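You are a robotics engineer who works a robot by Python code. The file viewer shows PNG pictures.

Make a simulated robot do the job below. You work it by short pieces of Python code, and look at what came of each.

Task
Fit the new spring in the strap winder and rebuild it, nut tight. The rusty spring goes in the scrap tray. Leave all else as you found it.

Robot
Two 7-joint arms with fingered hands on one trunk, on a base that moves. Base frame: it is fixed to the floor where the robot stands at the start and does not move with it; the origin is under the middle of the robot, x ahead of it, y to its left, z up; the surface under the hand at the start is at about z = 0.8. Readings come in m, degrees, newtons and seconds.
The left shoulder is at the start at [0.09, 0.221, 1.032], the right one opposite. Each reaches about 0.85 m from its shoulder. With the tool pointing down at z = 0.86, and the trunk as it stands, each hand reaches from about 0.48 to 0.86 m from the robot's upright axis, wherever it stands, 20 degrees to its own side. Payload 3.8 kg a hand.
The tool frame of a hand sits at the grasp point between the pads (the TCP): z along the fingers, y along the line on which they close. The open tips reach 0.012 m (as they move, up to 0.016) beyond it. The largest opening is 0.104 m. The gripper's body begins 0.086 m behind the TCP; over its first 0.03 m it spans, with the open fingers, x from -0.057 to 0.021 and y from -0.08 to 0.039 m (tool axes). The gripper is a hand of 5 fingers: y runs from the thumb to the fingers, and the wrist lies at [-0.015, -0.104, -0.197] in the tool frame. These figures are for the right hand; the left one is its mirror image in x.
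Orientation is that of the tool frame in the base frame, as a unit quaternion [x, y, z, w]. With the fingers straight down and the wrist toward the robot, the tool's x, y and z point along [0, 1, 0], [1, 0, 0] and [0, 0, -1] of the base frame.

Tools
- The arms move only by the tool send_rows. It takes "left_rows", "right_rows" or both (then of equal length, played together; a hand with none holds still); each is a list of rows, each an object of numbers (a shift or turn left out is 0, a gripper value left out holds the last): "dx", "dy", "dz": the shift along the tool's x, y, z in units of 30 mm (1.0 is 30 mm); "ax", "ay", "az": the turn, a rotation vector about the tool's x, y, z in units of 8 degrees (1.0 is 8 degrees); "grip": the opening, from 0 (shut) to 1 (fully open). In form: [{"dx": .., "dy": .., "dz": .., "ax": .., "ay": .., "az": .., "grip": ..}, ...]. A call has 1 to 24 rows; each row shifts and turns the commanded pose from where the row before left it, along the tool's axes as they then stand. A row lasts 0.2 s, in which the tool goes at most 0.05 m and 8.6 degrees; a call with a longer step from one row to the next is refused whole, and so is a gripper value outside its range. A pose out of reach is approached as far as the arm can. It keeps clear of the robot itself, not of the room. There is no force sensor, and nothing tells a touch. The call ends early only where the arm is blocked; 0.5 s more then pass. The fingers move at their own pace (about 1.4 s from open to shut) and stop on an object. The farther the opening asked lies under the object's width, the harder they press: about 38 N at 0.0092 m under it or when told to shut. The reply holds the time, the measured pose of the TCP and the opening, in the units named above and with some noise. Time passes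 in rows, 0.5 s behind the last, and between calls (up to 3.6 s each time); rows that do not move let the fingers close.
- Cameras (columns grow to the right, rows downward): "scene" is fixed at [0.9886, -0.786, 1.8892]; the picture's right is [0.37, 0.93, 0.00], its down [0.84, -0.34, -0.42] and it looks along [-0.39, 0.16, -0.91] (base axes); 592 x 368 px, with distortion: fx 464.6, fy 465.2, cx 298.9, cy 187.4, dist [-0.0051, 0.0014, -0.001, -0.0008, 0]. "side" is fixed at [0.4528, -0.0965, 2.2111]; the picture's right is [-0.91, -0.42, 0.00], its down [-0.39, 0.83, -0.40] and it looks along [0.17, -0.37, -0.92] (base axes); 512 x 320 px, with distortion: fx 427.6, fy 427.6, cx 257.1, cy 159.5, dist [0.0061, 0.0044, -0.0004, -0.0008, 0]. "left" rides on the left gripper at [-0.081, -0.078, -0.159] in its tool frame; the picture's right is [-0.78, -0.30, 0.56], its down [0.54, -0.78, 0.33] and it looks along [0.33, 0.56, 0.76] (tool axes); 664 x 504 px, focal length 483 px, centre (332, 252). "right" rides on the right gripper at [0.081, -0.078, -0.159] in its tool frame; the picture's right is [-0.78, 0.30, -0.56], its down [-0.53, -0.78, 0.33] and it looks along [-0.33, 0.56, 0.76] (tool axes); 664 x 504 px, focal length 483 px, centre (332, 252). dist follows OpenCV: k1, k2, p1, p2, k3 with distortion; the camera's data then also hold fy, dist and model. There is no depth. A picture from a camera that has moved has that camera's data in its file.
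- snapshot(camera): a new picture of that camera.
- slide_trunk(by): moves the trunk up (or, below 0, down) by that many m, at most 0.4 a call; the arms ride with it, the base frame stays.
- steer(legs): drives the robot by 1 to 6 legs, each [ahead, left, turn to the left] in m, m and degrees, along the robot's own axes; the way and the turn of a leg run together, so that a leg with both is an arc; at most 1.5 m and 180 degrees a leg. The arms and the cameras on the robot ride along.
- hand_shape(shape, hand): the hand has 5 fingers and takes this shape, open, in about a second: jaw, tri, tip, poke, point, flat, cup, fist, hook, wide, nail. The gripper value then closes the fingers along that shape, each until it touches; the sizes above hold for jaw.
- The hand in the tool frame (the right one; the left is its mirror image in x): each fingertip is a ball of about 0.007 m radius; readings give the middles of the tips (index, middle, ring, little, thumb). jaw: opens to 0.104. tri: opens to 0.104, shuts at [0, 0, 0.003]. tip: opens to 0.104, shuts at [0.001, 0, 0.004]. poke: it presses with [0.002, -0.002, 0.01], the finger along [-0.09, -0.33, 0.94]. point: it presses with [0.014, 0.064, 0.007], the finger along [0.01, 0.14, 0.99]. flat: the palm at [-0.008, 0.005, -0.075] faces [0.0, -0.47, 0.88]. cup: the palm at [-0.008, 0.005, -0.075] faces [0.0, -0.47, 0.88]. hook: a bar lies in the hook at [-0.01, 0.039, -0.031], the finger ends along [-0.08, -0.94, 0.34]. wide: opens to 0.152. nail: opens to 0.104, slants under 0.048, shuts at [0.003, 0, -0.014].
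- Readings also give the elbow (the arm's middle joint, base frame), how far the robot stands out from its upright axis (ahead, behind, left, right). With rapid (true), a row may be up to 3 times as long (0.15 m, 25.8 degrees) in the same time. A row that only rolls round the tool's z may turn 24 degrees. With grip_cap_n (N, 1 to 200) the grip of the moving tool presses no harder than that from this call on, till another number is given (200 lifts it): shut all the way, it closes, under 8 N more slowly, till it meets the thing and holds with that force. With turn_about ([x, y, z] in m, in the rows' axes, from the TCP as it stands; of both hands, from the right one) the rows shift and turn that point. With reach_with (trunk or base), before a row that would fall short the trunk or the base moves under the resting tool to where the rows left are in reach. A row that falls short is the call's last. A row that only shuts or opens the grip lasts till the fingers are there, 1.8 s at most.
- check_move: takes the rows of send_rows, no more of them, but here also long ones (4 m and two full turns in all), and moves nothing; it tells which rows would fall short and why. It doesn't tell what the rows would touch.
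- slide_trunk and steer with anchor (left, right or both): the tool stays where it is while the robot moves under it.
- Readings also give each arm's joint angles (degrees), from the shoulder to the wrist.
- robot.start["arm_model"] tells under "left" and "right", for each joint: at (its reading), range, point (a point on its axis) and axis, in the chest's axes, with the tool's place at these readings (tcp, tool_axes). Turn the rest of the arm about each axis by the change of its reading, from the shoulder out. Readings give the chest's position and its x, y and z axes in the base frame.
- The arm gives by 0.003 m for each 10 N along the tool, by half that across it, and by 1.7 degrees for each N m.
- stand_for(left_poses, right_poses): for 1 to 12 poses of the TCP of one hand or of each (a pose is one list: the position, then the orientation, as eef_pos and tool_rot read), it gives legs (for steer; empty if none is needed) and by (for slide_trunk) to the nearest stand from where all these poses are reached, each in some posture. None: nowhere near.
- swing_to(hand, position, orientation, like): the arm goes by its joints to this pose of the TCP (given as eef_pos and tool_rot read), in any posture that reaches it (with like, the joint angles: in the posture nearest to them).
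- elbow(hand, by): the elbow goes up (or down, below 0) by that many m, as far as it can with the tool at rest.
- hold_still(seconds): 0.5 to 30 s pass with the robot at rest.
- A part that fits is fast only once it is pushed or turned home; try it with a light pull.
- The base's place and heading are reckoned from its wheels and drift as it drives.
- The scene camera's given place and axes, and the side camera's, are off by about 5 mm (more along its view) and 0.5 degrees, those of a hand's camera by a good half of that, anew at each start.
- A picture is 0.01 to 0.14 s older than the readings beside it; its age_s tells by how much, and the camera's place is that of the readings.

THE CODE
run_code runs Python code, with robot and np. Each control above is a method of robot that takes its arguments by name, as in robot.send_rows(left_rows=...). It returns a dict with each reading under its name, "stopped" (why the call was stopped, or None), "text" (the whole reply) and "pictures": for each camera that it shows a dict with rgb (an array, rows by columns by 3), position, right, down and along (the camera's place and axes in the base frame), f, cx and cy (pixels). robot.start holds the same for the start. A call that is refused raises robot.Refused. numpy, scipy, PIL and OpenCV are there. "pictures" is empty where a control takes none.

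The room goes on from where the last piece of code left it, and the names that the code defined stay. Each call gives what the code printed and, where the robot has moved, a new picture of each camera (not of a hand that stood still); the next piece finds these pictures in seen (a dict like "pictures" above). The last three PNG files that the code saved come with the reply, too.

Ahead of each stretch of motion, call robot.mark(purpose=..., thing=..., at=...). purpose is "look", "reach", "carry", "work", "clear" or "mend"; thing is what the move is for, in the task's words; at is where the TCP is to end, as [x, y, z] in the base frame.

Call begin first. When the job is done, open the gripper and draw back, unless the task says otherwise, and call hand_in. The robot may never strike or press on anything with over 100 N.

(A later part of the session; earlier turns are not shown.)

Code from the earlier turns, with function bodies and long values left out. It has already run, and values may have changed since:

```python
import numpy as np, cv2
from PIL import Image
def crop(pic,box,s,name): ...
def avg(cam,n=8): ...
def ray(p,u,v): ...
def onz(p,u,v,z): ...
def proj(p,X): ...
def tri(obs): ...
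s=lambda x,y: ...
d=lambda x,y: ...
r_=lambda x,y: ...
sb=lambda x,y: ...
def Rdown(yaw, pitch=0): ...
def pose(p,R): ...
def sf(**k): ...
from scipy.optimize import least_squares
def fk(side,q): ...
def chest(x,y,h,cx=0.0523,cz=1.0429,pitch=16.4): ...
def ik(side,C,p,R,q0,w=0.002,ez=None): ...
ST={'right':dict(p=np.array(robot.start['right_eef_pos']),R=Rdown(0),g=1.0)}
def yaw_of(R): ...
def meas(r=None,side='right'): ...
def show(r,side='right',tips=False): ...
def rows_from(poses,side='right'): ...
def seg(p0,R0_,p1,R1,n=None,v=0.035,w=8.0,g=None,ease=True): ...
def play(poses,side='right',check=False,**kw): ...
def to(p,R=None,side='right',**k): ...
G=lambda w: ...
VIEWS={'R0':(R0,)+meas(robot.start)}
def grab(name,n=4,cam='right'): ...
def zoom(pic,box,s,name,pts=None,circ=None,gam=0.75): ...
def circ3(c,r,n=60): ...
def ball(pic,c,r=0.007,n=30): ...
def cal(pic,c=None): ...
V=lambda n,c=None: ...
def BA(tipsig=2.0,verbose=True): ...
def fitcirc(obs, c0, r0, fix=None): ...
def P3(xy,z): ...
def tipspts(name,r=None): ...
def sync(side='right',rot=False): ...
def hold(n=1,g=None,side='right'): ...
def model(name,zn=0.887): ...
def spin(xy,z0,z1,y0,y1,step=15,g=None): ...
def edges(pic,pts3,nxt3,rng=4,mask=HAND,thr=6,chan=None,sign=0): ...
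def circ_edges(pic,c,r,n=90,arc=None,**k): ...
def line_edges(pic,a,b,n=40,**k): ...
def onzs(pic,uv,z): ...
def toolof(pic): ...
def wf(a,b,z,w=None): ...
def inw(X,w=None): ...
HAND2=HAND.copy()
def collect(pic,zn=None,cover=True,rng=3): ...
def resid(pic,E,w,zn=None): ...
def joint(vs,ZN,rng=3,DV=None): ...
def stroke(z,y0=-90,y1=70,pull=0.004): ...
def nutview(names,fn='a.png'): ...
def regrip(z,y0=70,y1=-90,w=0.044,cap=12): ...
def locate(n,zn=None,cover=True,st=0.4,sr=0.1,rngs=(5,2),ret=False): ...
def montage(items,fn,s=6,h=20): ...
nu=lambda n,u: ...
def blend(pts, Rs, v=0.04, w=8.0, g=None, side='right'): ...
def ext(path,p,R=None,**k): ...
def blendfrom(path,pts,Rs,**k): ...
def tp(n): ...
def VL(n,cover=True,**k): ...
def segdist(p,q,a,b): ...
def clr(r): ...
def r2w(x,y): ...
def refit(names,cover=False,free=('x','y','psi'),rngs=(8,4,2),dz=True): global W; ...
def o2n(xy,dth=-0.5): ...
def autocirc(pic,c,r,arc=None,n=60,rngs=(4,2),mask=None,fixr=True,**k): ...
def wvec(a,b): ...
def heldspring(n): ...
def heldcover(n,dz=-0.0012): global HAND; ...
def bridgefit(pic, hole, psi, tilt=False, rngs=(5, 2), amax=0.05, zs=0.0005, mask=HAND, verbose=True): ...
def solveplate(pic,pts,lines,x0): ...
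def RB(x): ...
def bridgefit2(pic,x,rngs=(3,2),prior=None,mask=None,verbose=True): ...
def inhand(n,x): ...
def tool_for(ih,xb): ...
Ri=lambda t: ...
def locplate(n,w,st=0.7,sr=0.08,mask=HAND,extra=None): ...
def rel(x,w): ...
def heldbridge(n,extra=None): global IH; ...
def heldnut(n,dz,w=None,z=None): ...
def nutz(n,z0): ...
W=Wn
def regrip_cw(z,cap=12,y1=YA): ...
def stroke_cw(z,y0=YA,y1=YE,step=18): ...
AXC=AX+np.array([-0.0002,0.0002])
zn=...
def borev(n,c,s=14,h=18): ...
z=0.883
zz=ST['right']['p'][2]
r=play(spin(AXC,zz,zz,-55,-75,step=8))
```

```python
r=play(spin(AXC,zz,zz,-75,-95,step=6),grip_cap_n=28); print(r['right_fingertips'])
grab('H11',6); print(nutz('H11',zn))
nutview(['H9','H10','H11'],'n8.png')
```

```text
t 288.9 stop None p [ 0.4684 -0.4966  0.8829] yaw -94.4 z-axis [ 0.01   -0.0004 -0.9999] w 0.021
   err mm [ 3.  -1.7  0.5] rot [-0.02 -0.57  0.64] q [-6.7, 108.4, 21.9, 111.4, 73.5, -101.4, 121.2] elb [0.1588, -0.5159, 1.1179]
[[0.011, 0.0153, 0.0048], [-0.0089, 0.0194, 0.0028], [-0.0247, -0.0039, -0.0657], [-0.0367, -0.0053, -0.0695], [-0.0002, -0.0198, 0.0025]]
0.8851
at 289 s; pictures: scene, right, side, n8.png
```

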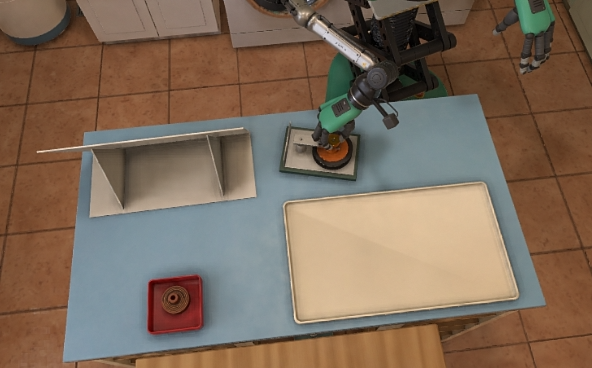

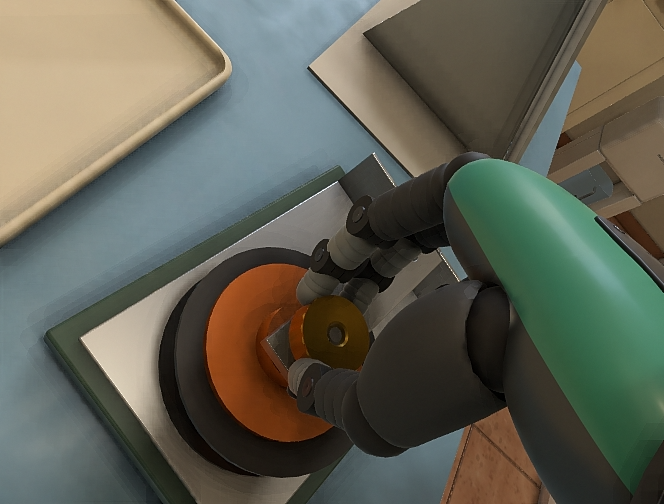

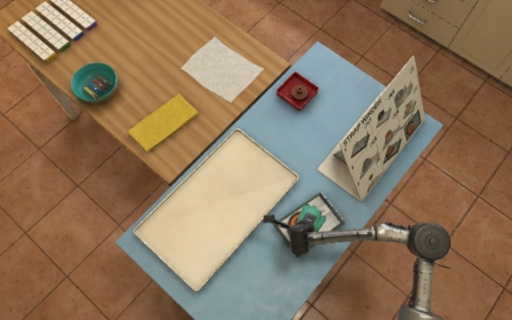

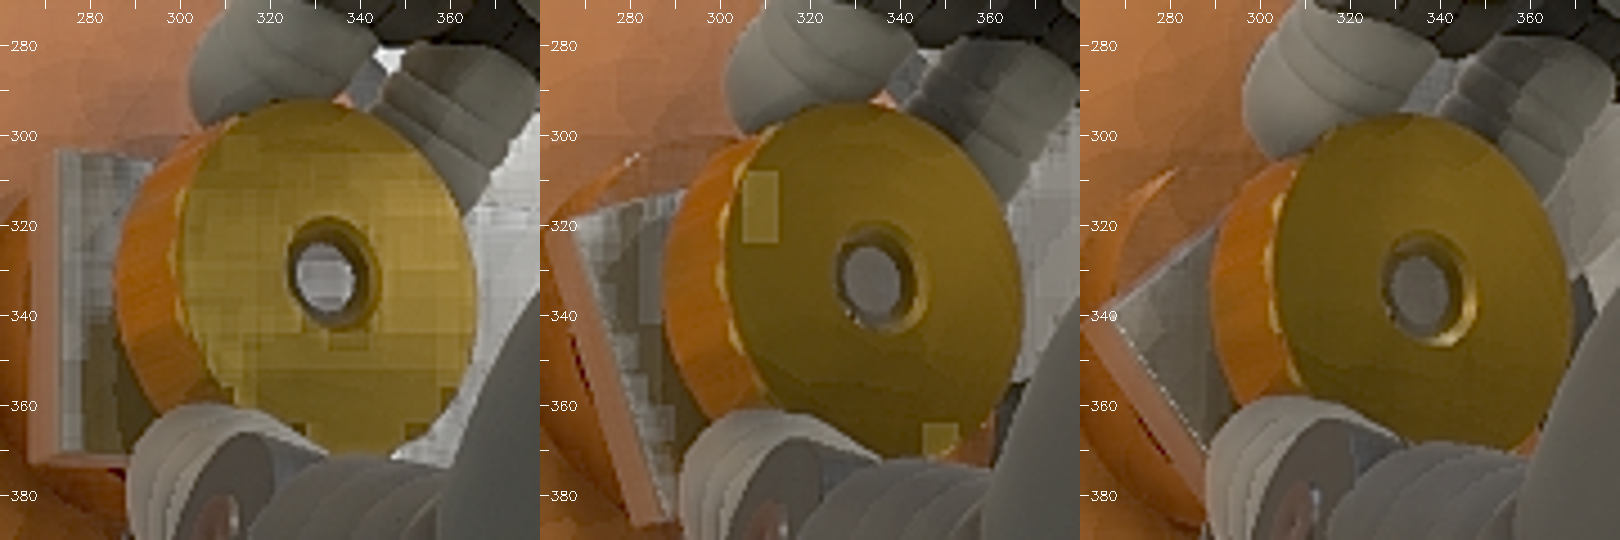

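```python
import cv2
def nutcam(n,z0=0.885):
    # camera with the nut's rim fitted
    pc,dv,_=locplate(n,W); c=wf(0,0,z0)
    c=np.array(c,float).ravel()
    for rng in(8,4,2):
        uv=circ_edges(pc,c,W['rn'],n=90,rng=rng,mask=HAND2,thr=12,chan=np.array([0,0.7,-0.7]))
        Q=onzs(pc,uv,z0)[:,:2]
        q=least_squares(lambda x:(np.hypot(*(Q-x).T)-W['rn'])*1000,c[:2],x_scale=0.001,loss='soft_l1',f_scale=0.2); c[:2]=q.x
    return pc,c
def unwrap(n,a0=-180,a1=180,ppd=4):
    pc,c=nutcam(n)
    an=np.radians(np.arange(a0,a1,1/ppd))
    rows=[]
    prof=[(r,0) for r in np.linspace(0.013,W['rn'],20)]+[(W['rn'],-d) for d in np.linspace(0,0.012,60)]
    U=[];Vv=[]
    for r_,dz in prof:
        P=np.c_[c[0]+r_*np.cos(an),c[1]+r_*np.sin(an),np.full(len(an),c[2]+dz)]
        uv=proj(pc,P); U.append(uv[:,0]);Vv.append(uv[:,1])
    im=cv2.remap(VIEWS[n][0]['rgb'],np.array(U,np.float32),np.array(Vv,np.float32),cv2.INTER_CUBIC)
    return im
from PIL import ImageDraw
ims=[]
for n in ['G8','H8','H9','H10','H11']:
    im=unwrap(n,0,360); im=np.clip(255*(im/255.)**0.7*1.2,0,255).astype(np.uint8)
    I=Image.fromarray(im).resize((1440,160)); d=ImageDraw.Draw(I); d.text((2,2),n)
    for a in range(0,360,30): d.text((a*4,148),str(a))
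    ims.append(np.array(I))
Image.fromarray(np.vstack(ims)).save('u1.png')
```

```text
at 289 s; pictures: u1.png
```

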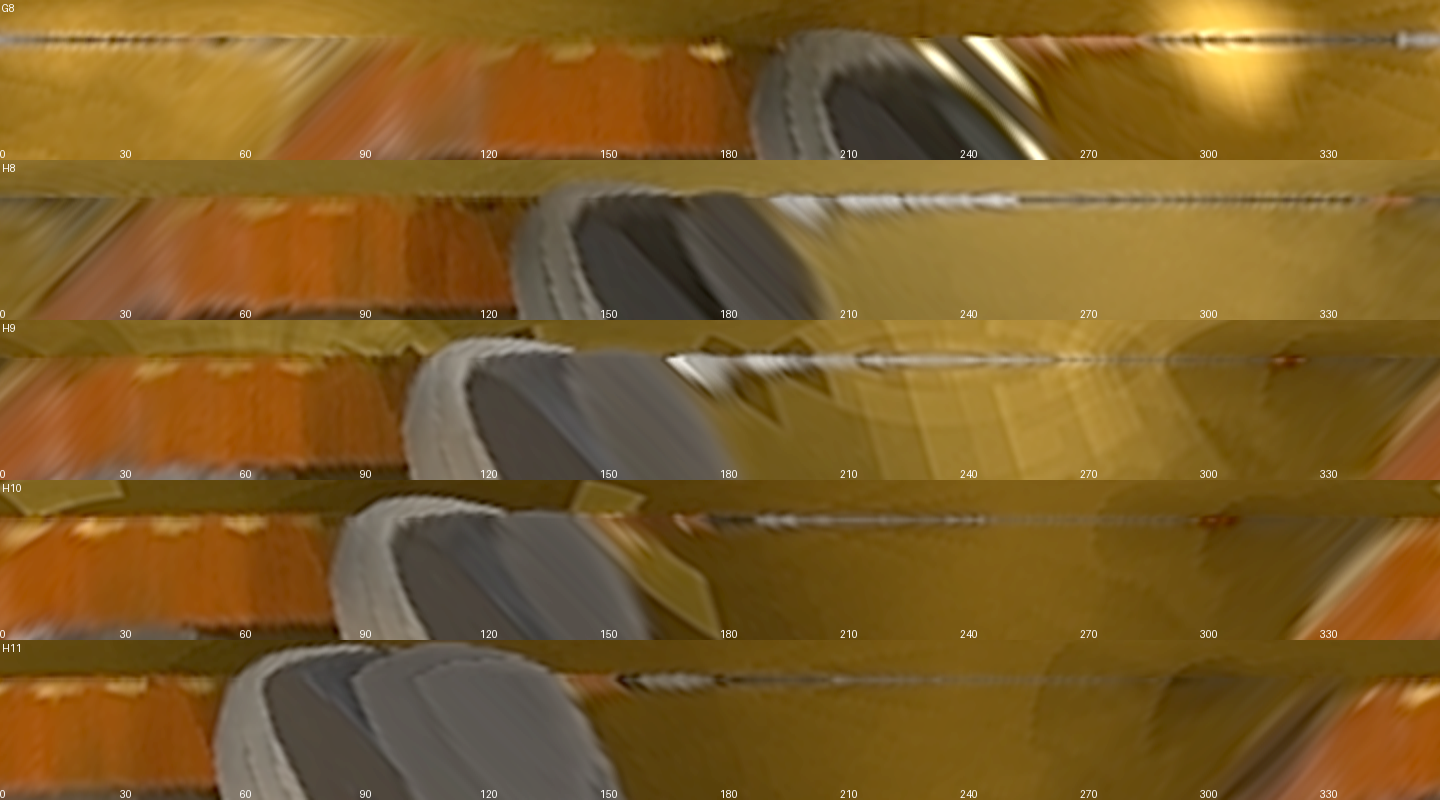

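```python
z=0.8825
r=regrip_cw(z,cap=38,y1=-48)
grab('G12',4)
r=play(spin(AXC,z,z,-48,-75,step=6)); print(r['right_fingertips'])
grab('H12',6); print(nutz('H12',zn))
def uw(names,fn,a0=-40,a1=130):
    ims=[]
    for n in names:
        im=unwrap(n,a0,a1,8); im=np.clip(255*(im/255.)**0.7*1.2,0,255).astype(np.uint8)
        I=Image.fromarray(im).resize((im.shape[1],160)); d=ImageDraw.Draw(I); d.text((2,2),n)
        for a in range(a0,a1,10): d.text(((a-a0)*8,148),'|'+str(a))
        ims.append(np.array(I))
    Image.fromarray(np.vstack(ims)).save(fn)
uw(['H10','H11','G12','H12'],'u2.png')
nutview(['G12','H12','R3'],'n9.png')
```

```text
t 293.0 stop None p [ 0.4635 -0.4944  0.8828] yaw -48.1 z-axis [ 0.0033 -0.003  -1.    ] w 0.0209
   err mm [-1.9  0.5  0.3] rot [-0.17 -0.19 -0.06] q [-1.4, 72.4, 33.8, 123.2, 48.2, -97.4, 63.2] elb [0.091, -0.5258, 0.9597]
    [[0.0096, 0.0207, 0.0036], [-0.0151, 0.0159, 0.0033]] [-0.0007, -0.0169, 0.0027]
t 294.7 stop None p [ 0.4595 -0.4964  0.8825] yaw -74.9 z-axis [-0.0034 -0.0045 -1.    ] w 0.0186
   err mm [-5.9 -1.5  0. ] rot [-0.26  0.2   0.06] q [1.9, 92.5, 20.3, 118.5, 58.4, -102.4, 98.9] elb [0.12, -0.5324, 1.0515]
[[0.0096, 0.0207, 0.0036], [-0.004, 0.0182, 0.003], [-0.0254, -0.004, -0.0661], [-0.0378, -0.0053, -0.0709], [-0.0044, -0.0165, 0.0022]]
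0.8847
at 295 s; pictures: scene, right, left, side, u2.png, n9.png
```

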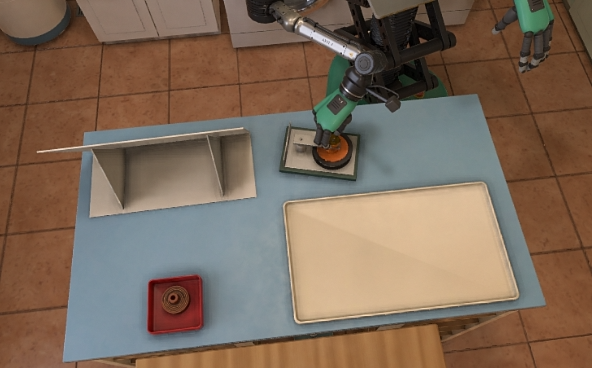

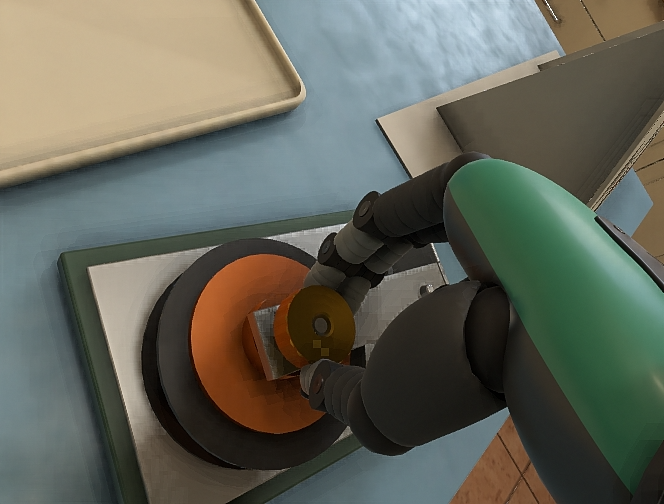

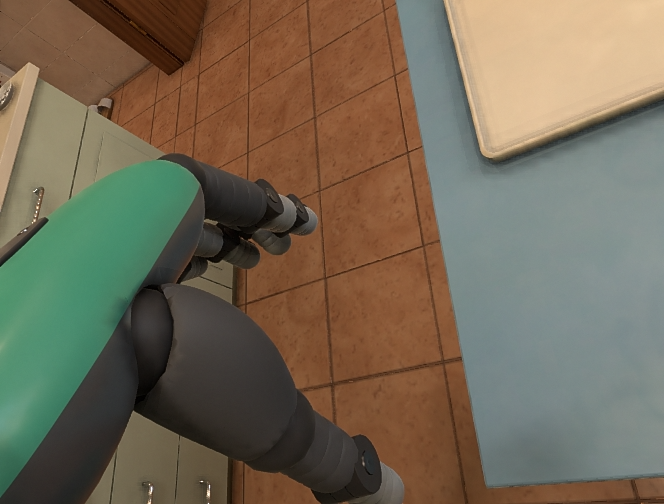

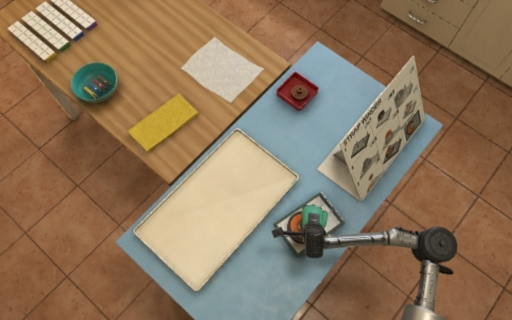

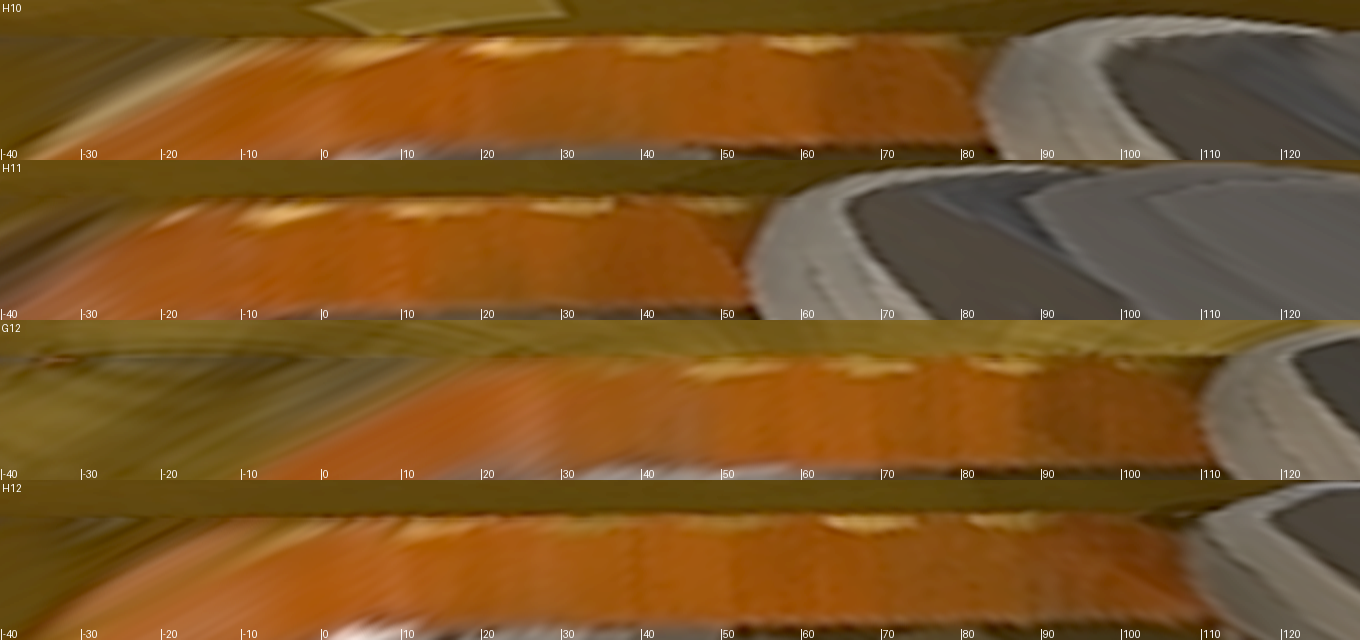

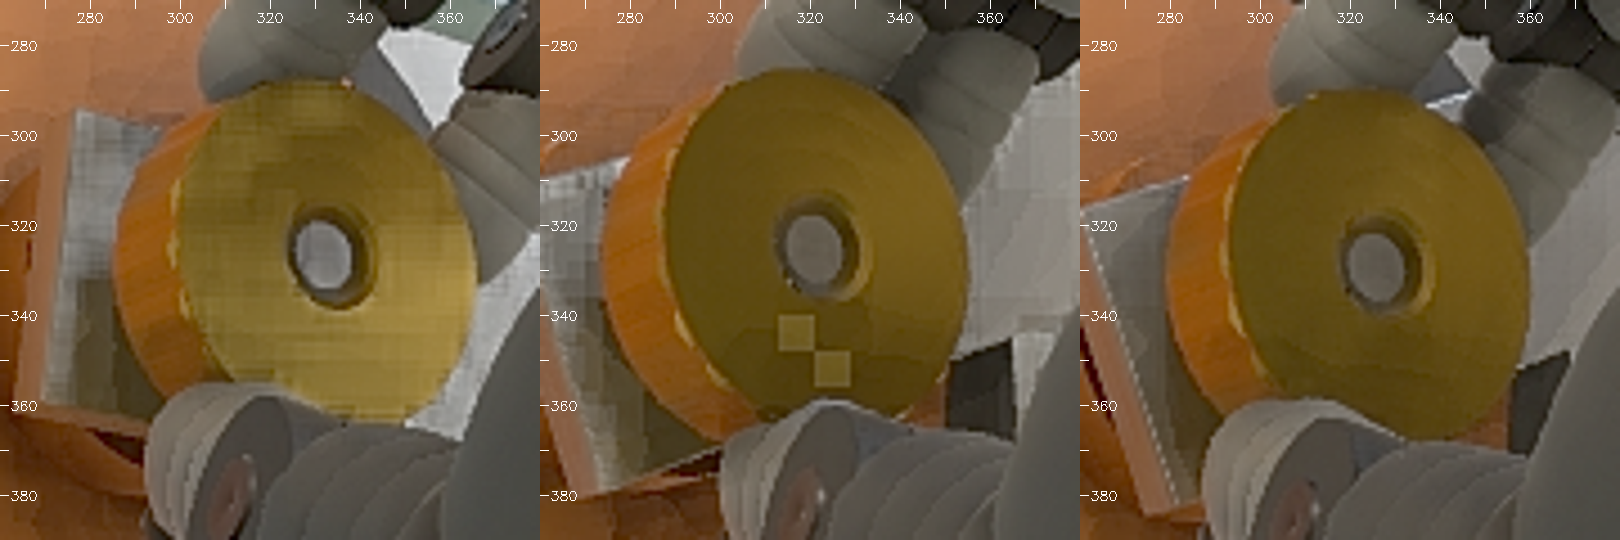

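```python
from scipy.ndimage import map_coordinates
def studdepth(n):
    pc=cal(V(n),np.zeros(6)); z0=0.885
    img=VIEWS[n][0]['rgb'].astype(float)
    # find stud top: grey blob near centre
    sub=img[305:355,300:355]; b=sub[...,2]; sat=(sub[...,0]-sub[...,2])
    m=((b>45)&(sat<30)).astype(np.uint8)
    nl,lab,st,cen=cv2.connectedComponentsWithStats(m); 
    j=1+np.argmax([s[4] if (s[0]>0 and s[1]>0 and s[0]+s[2]<55 and s[1]+s[3]<50) else 0 for s in st[1:]])
    uv0=cen[j]+[300,305]
    c=onzs(pc,uv0[None],z0)[0].copy()
    for rng in(6,3,2):
        uv=circ_edges(pc,c,W['rn'],n=120,rng=rng,mask=HAND2,thr=10,chan=np.array([0,0.7,-0.7]))
        Q=onzs(pc,uv,z0)[:,:2]
        q=least_squares(lambda x:(np.hypot(*(Q-x[:2]).T)-x[2])*1000,[c[0],c[1],W['rn']],x_scale=0.001,loss='cauchy',f_scale=0.15); c[:2]=q.x[:2]; rn=q.x[2]
    # stud edge along rays in blue channel
    pts=[]
    for a in np.radians(np.arange(0,360,7.5)):
        t=np.arange(3,10.5,0.1); xs=uv0[0]+t*np.cos(a); ys=uv0[1]+t*np.sin(a)
        pr=map_coordinates(img[...,2],[ys,xs],order=3); g=-np.gradient(pr); i=np.argmax(g)
        if g[i]>1.2: pts.append([xs[i],ys[i]])
    pts=np.array(pts); Qs=onzs(pc,pts,z0)[:,:2]
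    q=least_squares(lambda x:(np.hypot(*(Qs-x[:2]).T)-x[2])*1000,[c[0],c[1],0.003],x_scale=0.001,loss='cauchy',f_scale=0.1)
    d=q.x[:2]-c[:2]; pos=np.array(pc['position']) if isinstance(pc,dict) else None
    v=c-pos; h=v[:2]/-v[2]  # horizontal run per unit depth
    dep=-(d@h)/(h@h); lat=np.cross(h/np.linalg.norm(h),d)
    return n,len(uv),len(pts),'rn %.2f rs %.2f depth %.3f lat %.3f'%(rn*1e3,q.x[2]*1e3,dep*1e3,lat*1e3)
for n in ['R2','R3','H7','G8','H8','H9','H10','H11','G12','H12']:
    try: print(studdepth(n))
    except Exception as e: print(n,repr(e))
```

```text
('R2', 59, 42, 'rn 16.21 rs 2.98 depth 1.337 lat 0.307')
('R3', 57, 24, 'rn 16.03 rs 3.93 depth 2.331 lat -0.485')
H7 ValueError('attempt to get argmax of an empty sequence')
('G8', 0, 38, 'rn 16.15 rs 34.81 depth 132.947 lat -81.952')
('H8', 66, 48, 'rn 16.29 rs 3.02 depth 1.523 lat 0.013')
('H9', 66, 48, 'rn 16.10 rs 3.01 depth 1.469 lat 0.250')
('H10', 32, 23, 'rn 16.39 rs 2.96 depth 1.072 lat 0.727')
H11 ValueError('attempt to get argmax of an empty sequence')
('G12', 72, 48, 'rn 16.19 rs 3.04 depth 1.411 lat 0.289')
('H12', 0, 4, 'rn 16.15 rs 3.83 depth -0.155 lat 0.025')
at 295 s; pictures: none, as the robot has not moved
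```

```python
UV0={'R2':(331,335.5),'R3':(325.7,329.5),'H7':(328.7,332.5),'G8':(328.5,333),'H8':(331.5,332),'H9':(332,331.5),'H10':(333.7,332),'H11':(335.5,334),'G12':(331.7,327),'H12':(320.5,324.5)}
def studdepth(n):
    pc=cal(V(n),np.zeros(6)); z0=0.885
    img=VIEWS[n][0]['rgb'].astype(float); uv0=np.array(UV0[n])
    c=onzs(pc,(uv0+[2,-0.5])[None],z0)[0].copy()
    for rng in(4,2,2):
        uv=circ_edges(pc,c,W['rn'],n=120,rng=rng,mask=HAND2,thr=8,chan=np.array([0,0.7,-0.7]))
        Q=onzs(pc,uv,z0)[:,:2]
        q=least_squares(lambda x:(np.hypot(*(Q-x[:2]).T)-W['rn'])*1000,[c[0],c[1]],x_scale=0.001,loss='cauchy',f_scale=0.15); c[:2]=q.x[:2]
    pts=[]
    for a in np.radians(np.arange(0,360,7.5)):
        t=np.arange(4,9.5,0.1); xs=uv0[0]+t*np.cos(a); ys=uv0[1]+t*np.sin(a)
        pr=map_coordinates(img.mean(2),[ys,xs],order=3); g=-np.gradient(pr); i=np.argmax(g)
        if g[i]>0.8: pts.append([xs[i],ys[i]])
    pts=np.array(pts); Qs=onzs(pc,pts,z0)[:,:2]
    q=least_squares(lambda x:(np.hypot(*(Qs-x[:2]).T)-x[2])*1000,[c[0],c[1],0.003],x_scale=0.001,loss='cauchy',f_scale=0.1)
    d=q.x[:2]-c[:2]; pos=np.array(pc['position'])
    v=c-pos; h=v[:2]/-v[2]
    dep=-(d@h)/(h@h); lat=np.cross(h/np.linalg.norm(h),d)
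    return n,len(uv),len(pts),'rs %.2f depth %.3f lat %.3f'%(q.x[2]*1e3,dep*1e3,lat*1e3)
for n in UV0:
    try: print(studdepth(n))
    except Exception as e: print(n,repr(e))
# direct registration against R2: bore/chamfer vs stud top
def reg(n,ref,mode):
    A=VIEWS[ref][0]['rgb'].astype(float); B=VIEWS[n][0]['rgb'].astype(float)
    u0=np.array(UV0[ref]); yy,xx=np.mgrid[-16:17,-16:19]; rr=np.hypot(xx/6.2,yy/7.8)
    if mode=='stud': m=rr<1.25; ch=lambda I:I[...,2]*0+I.mean(2)
    else: m=(rr>1.35)&(xx>0)&(np.hypot(xx-2,yy)<15); ch=lambda I:I[...,:2].mean(2)
    X=xx[m]+u0[0];Y=yy[m]+u0[1]; a=map_coordinates(ch(A),[Y,X],order=3)
    def f(x):
        b=map_coordinates(ch(B),[Y+x[1],X+x[0]],order=3); M=np.c_[b,np.ones_like(b),xx[m],yy[m]]
        return a-M@np.linalg.lstsq(M,a,rcond=None)[0]
    return least_squares(f,np.array(UV0[n])-u0,diff_step=None).x
for n in ['R3','H10','H12']:
    s,b=reg(n,'R2','stud'),reg(n,'R2','bore'); print(n,s.round(2),b.round(2),(s-b).round(2))
Image.fromarray(np.hstack([borev('H12',(322,324)),borev('R3',(328,329)),borev('H10',(336,331))])).save('n7b.png')
```

```text
('R2', 75, 47, 'rs 2.98 depth 1.390 lat 0.272')
('R3', 69, 48, 'rs 2.98 depth 1.169 lat 0.324')
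('H7', 69, 43, 'rs 3.00 depth 1.568 lat 0.208')
('G8', 65, 47, 'rs 3.01 depth 1.742 lat -0.065')
('H8', 70, 48, 'rs 3.01 depth 1.723 lat 0.040')
('H9', 71, 48, 'rs 3.00 depth 1.351 lat 0.261')
('H10', 74, 48, 'rs 2.97 depth 0.916 lat 0.232')
('H11', 73, 46, 'rs 3.00 depth 1.168 lat 0.306')
('G12', 76, 48, 'rs 3.04 depth 1.461 lat 0.293')
('H12', 65, 48, 'rs 2.99 depth 1.132 lat 0.233')
R3 [-5.3  -5.95] [-5.22 -6.  ] [-0.07  0.05]
H10 [ 2.67 -3.09] [ 2.27 -2.85] [ 0.4  -0.24]
H12 [-10.19 -10.05] [-10.35  -9.98] [ 0.16 -0.08]
at 295 s; pictures: n7b.png
```

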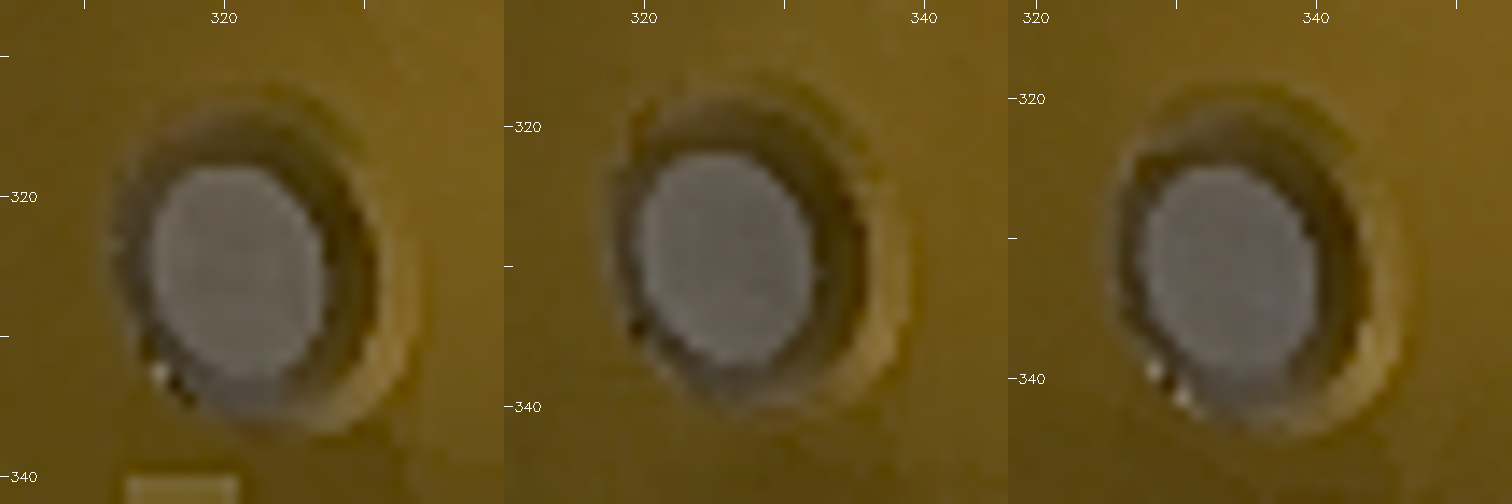

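```python
p0=ST['right']['p'].copy(); R0_=ST['right']['R']
pe=np.array([0.42,-0.46,1.02])
path=hold(1,G(0.046))
path+=[(p0+[0,0,0.008],R0_,None),(p0+[0,0,0.026],R0_,G(0.06)),(p0+[-0.003,0.002,0.052],Rdown(-71),G(0.08)),(p0+[-0.013,0.010,0.082],Rdown(-64),1.0),(p0+[-0.027,0.021,0.110],Rdown(-57),1.0),(p0+[-0.039,0.030,0.129],Rdown(-52),1.0),(pe,Rdown(-50),1.0)]
r=play(path,check=True)
```

```text
every row is in reach
right fingertips at the last pose, as now bent (base frame): [[0.439, -0.469, 1.016], [0.428, -0.476, 1.017], [0.397, -0.473, 1.085], [0.387, -0.48, 1.09], [0.405, -0.449, 1.018]]
at 295 s; pictures: scene, side
```

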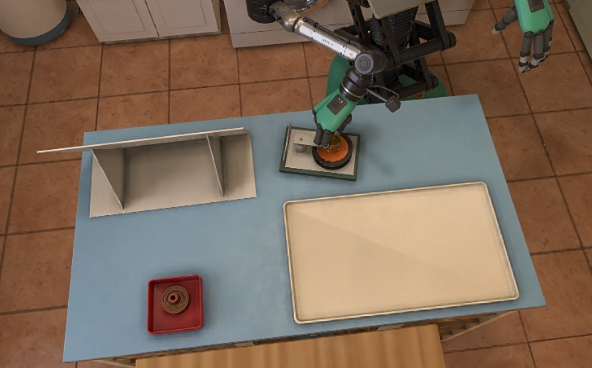

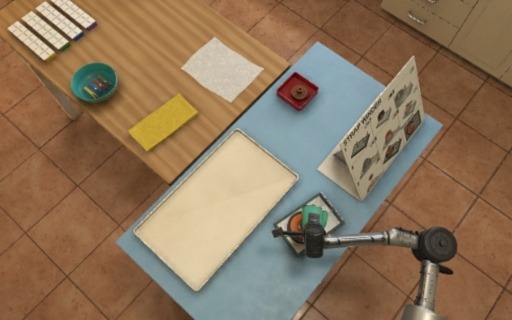

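```python
robot.mark(purpose='clear',thing='nut',at=[float(v) for v in pe])
r=play(path)
grab('Z1',4)
crop(avg('scene',4),(270,105,370,190),10,'z1.png')
Image.fromarray(VIEWS['Z1'][0]['rgb']).resize((1328,1008),Image.LANCZOS).save('z2.png')
```

```text
t 297.6 stop None p [ 0.4185 -0.4607  1.0203] yaw -50.1 z-axis [ 0.0038  0.0014 -1.    ] w 0.098
   err mm [-1.5 -0.7  0.3] rot [ 0.08 -0.22 -0.12] q [15.3, 84.0, 38.6, 124.6, 66.5, -115.7, 66.9] elb [0.1139, -0.5355, 1.0259]
at 298 s; pictures: scene, right, side, z1.png, z2.png
```

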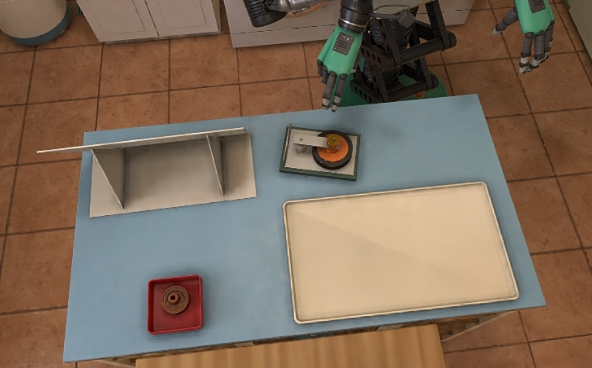

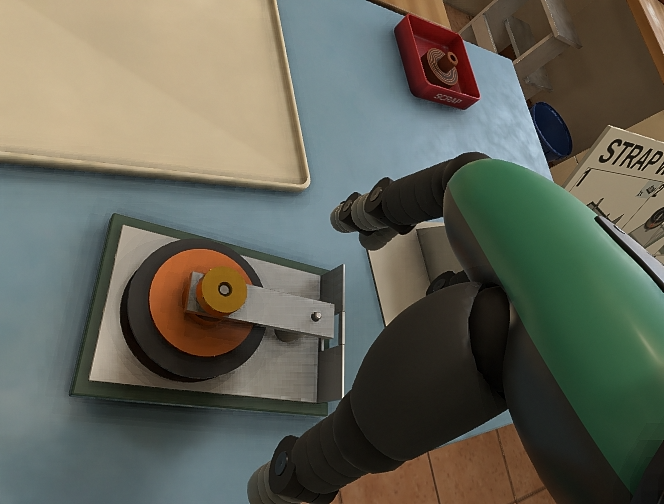

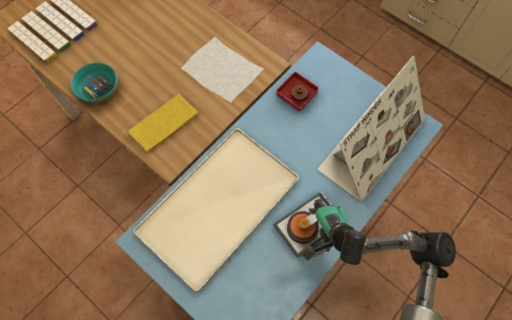

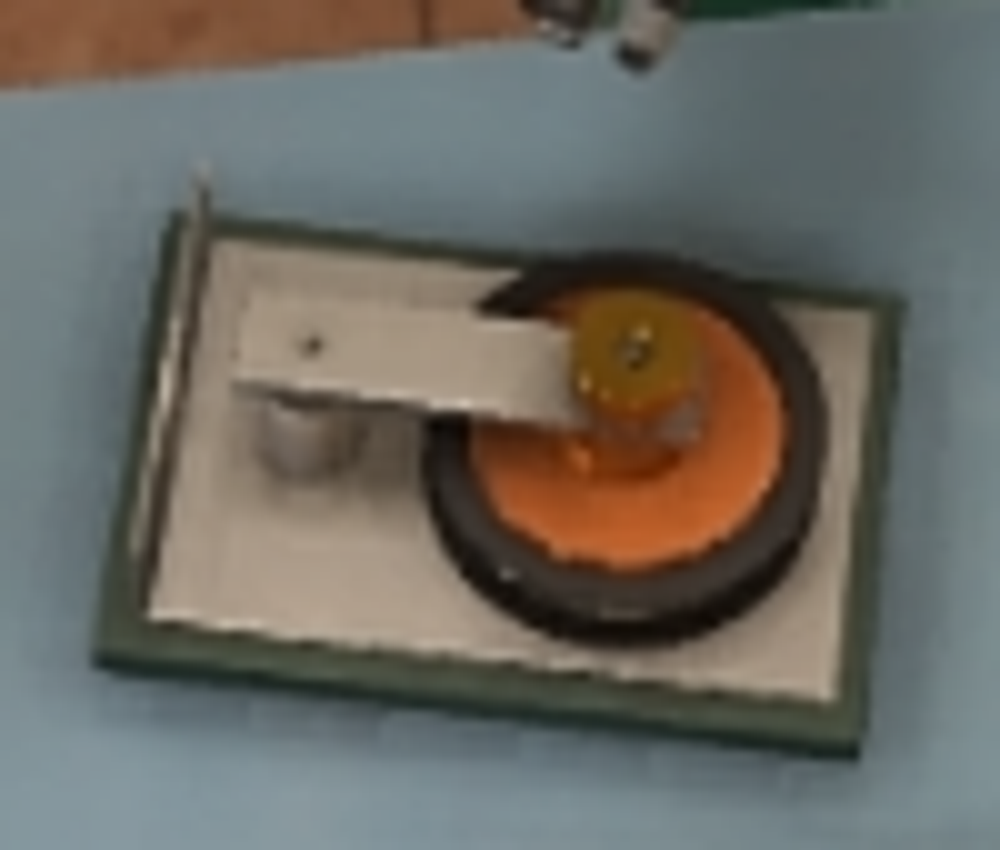

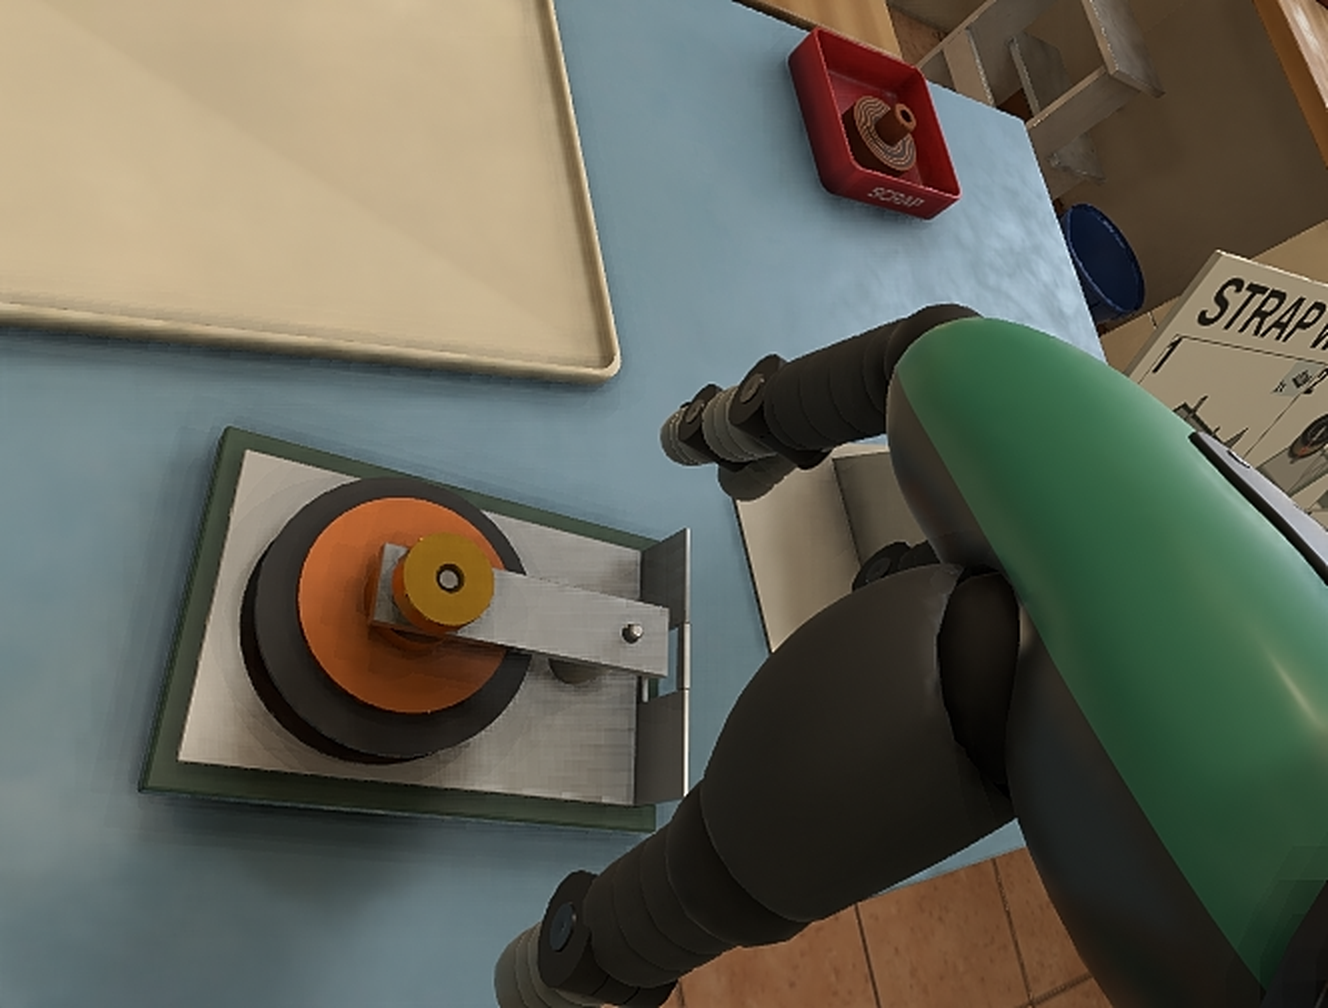

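```python
S0=robot.start['pictures']
out=[]
for cam in('scene','side'):
    a=S0[cam]['rgb']; b=robot.snapshot(camera=cam)['pictures'][cam]['rgb']
    d=np.clip(np.abs(a.astype(int)-b.astype(int)).max(2)*3,0,255).astype(np.uint8)
    Image.fromarray(np.hstack([a,b,np.dstack([d]*3)])).save('cmp_'+cam+'.png')
a=Image.fromarray(S0['scene']['rgb']).crop((270,105,370,190)).resize((800,680),Image.LANCZOS)
b=Image.fromarray(robot.snapshot(camera='scene')['pictures']['scene']['rgb']).crop((270,105,370,190)).resize((800,680),Image.LANCZOS)
Image.fromarray(np.hstack([np.array(a),np.array(b)])).save('cmp_w.png')
```

```text
at 298 s; pictures: cmp_scene.png, cmp_side.png, cmp_w.png
```

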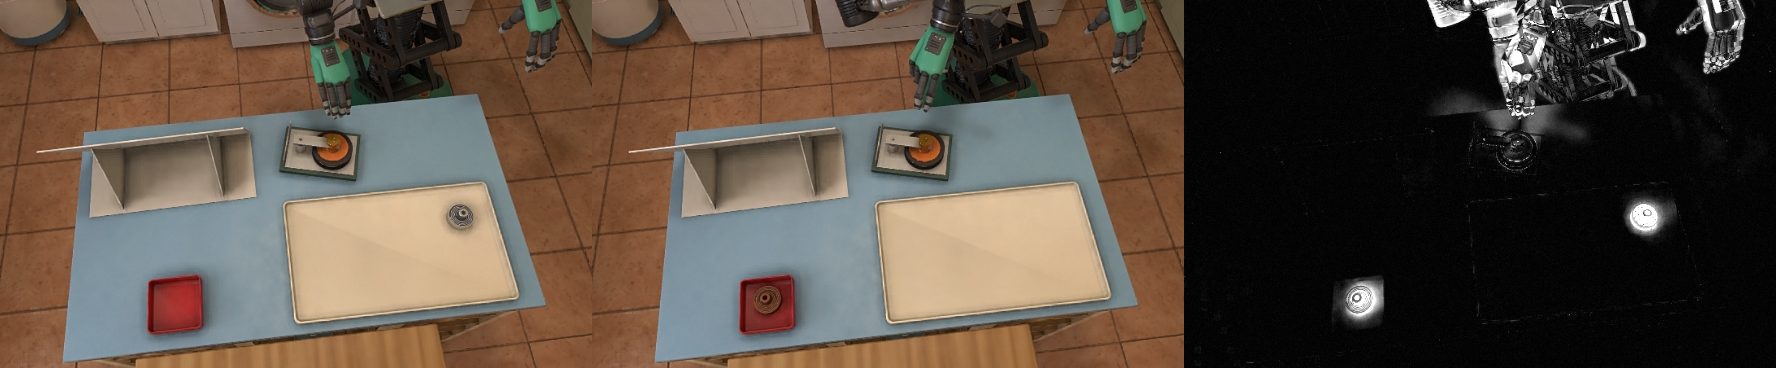

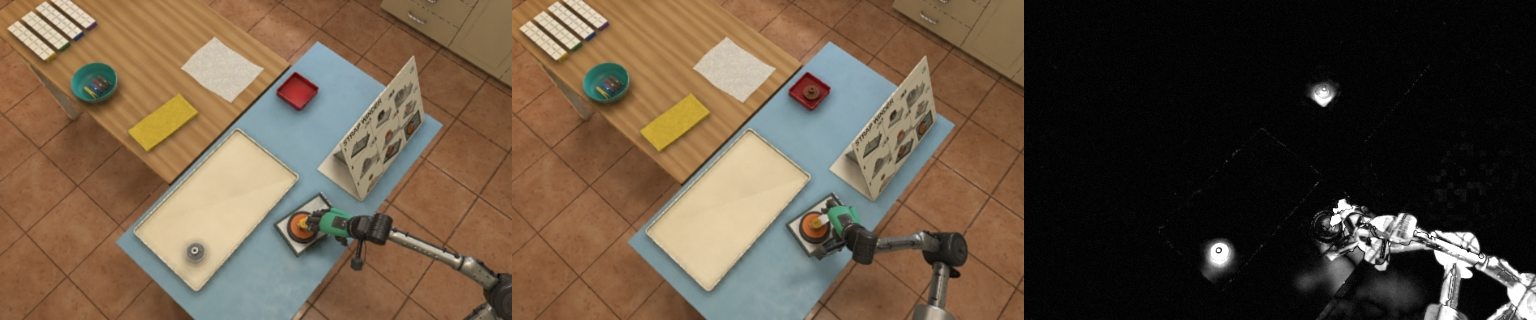

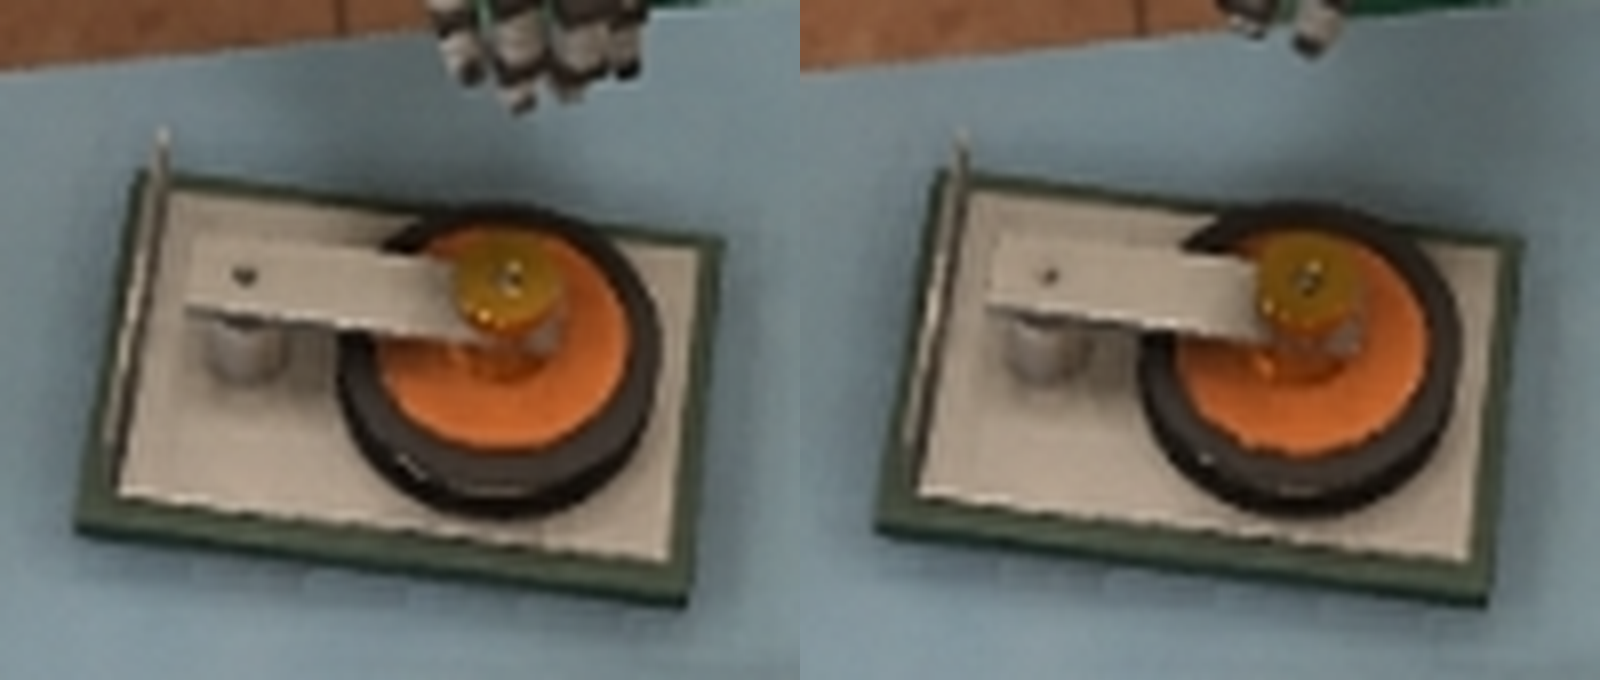

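Request:
hand_in()

```text
Handed in.
```

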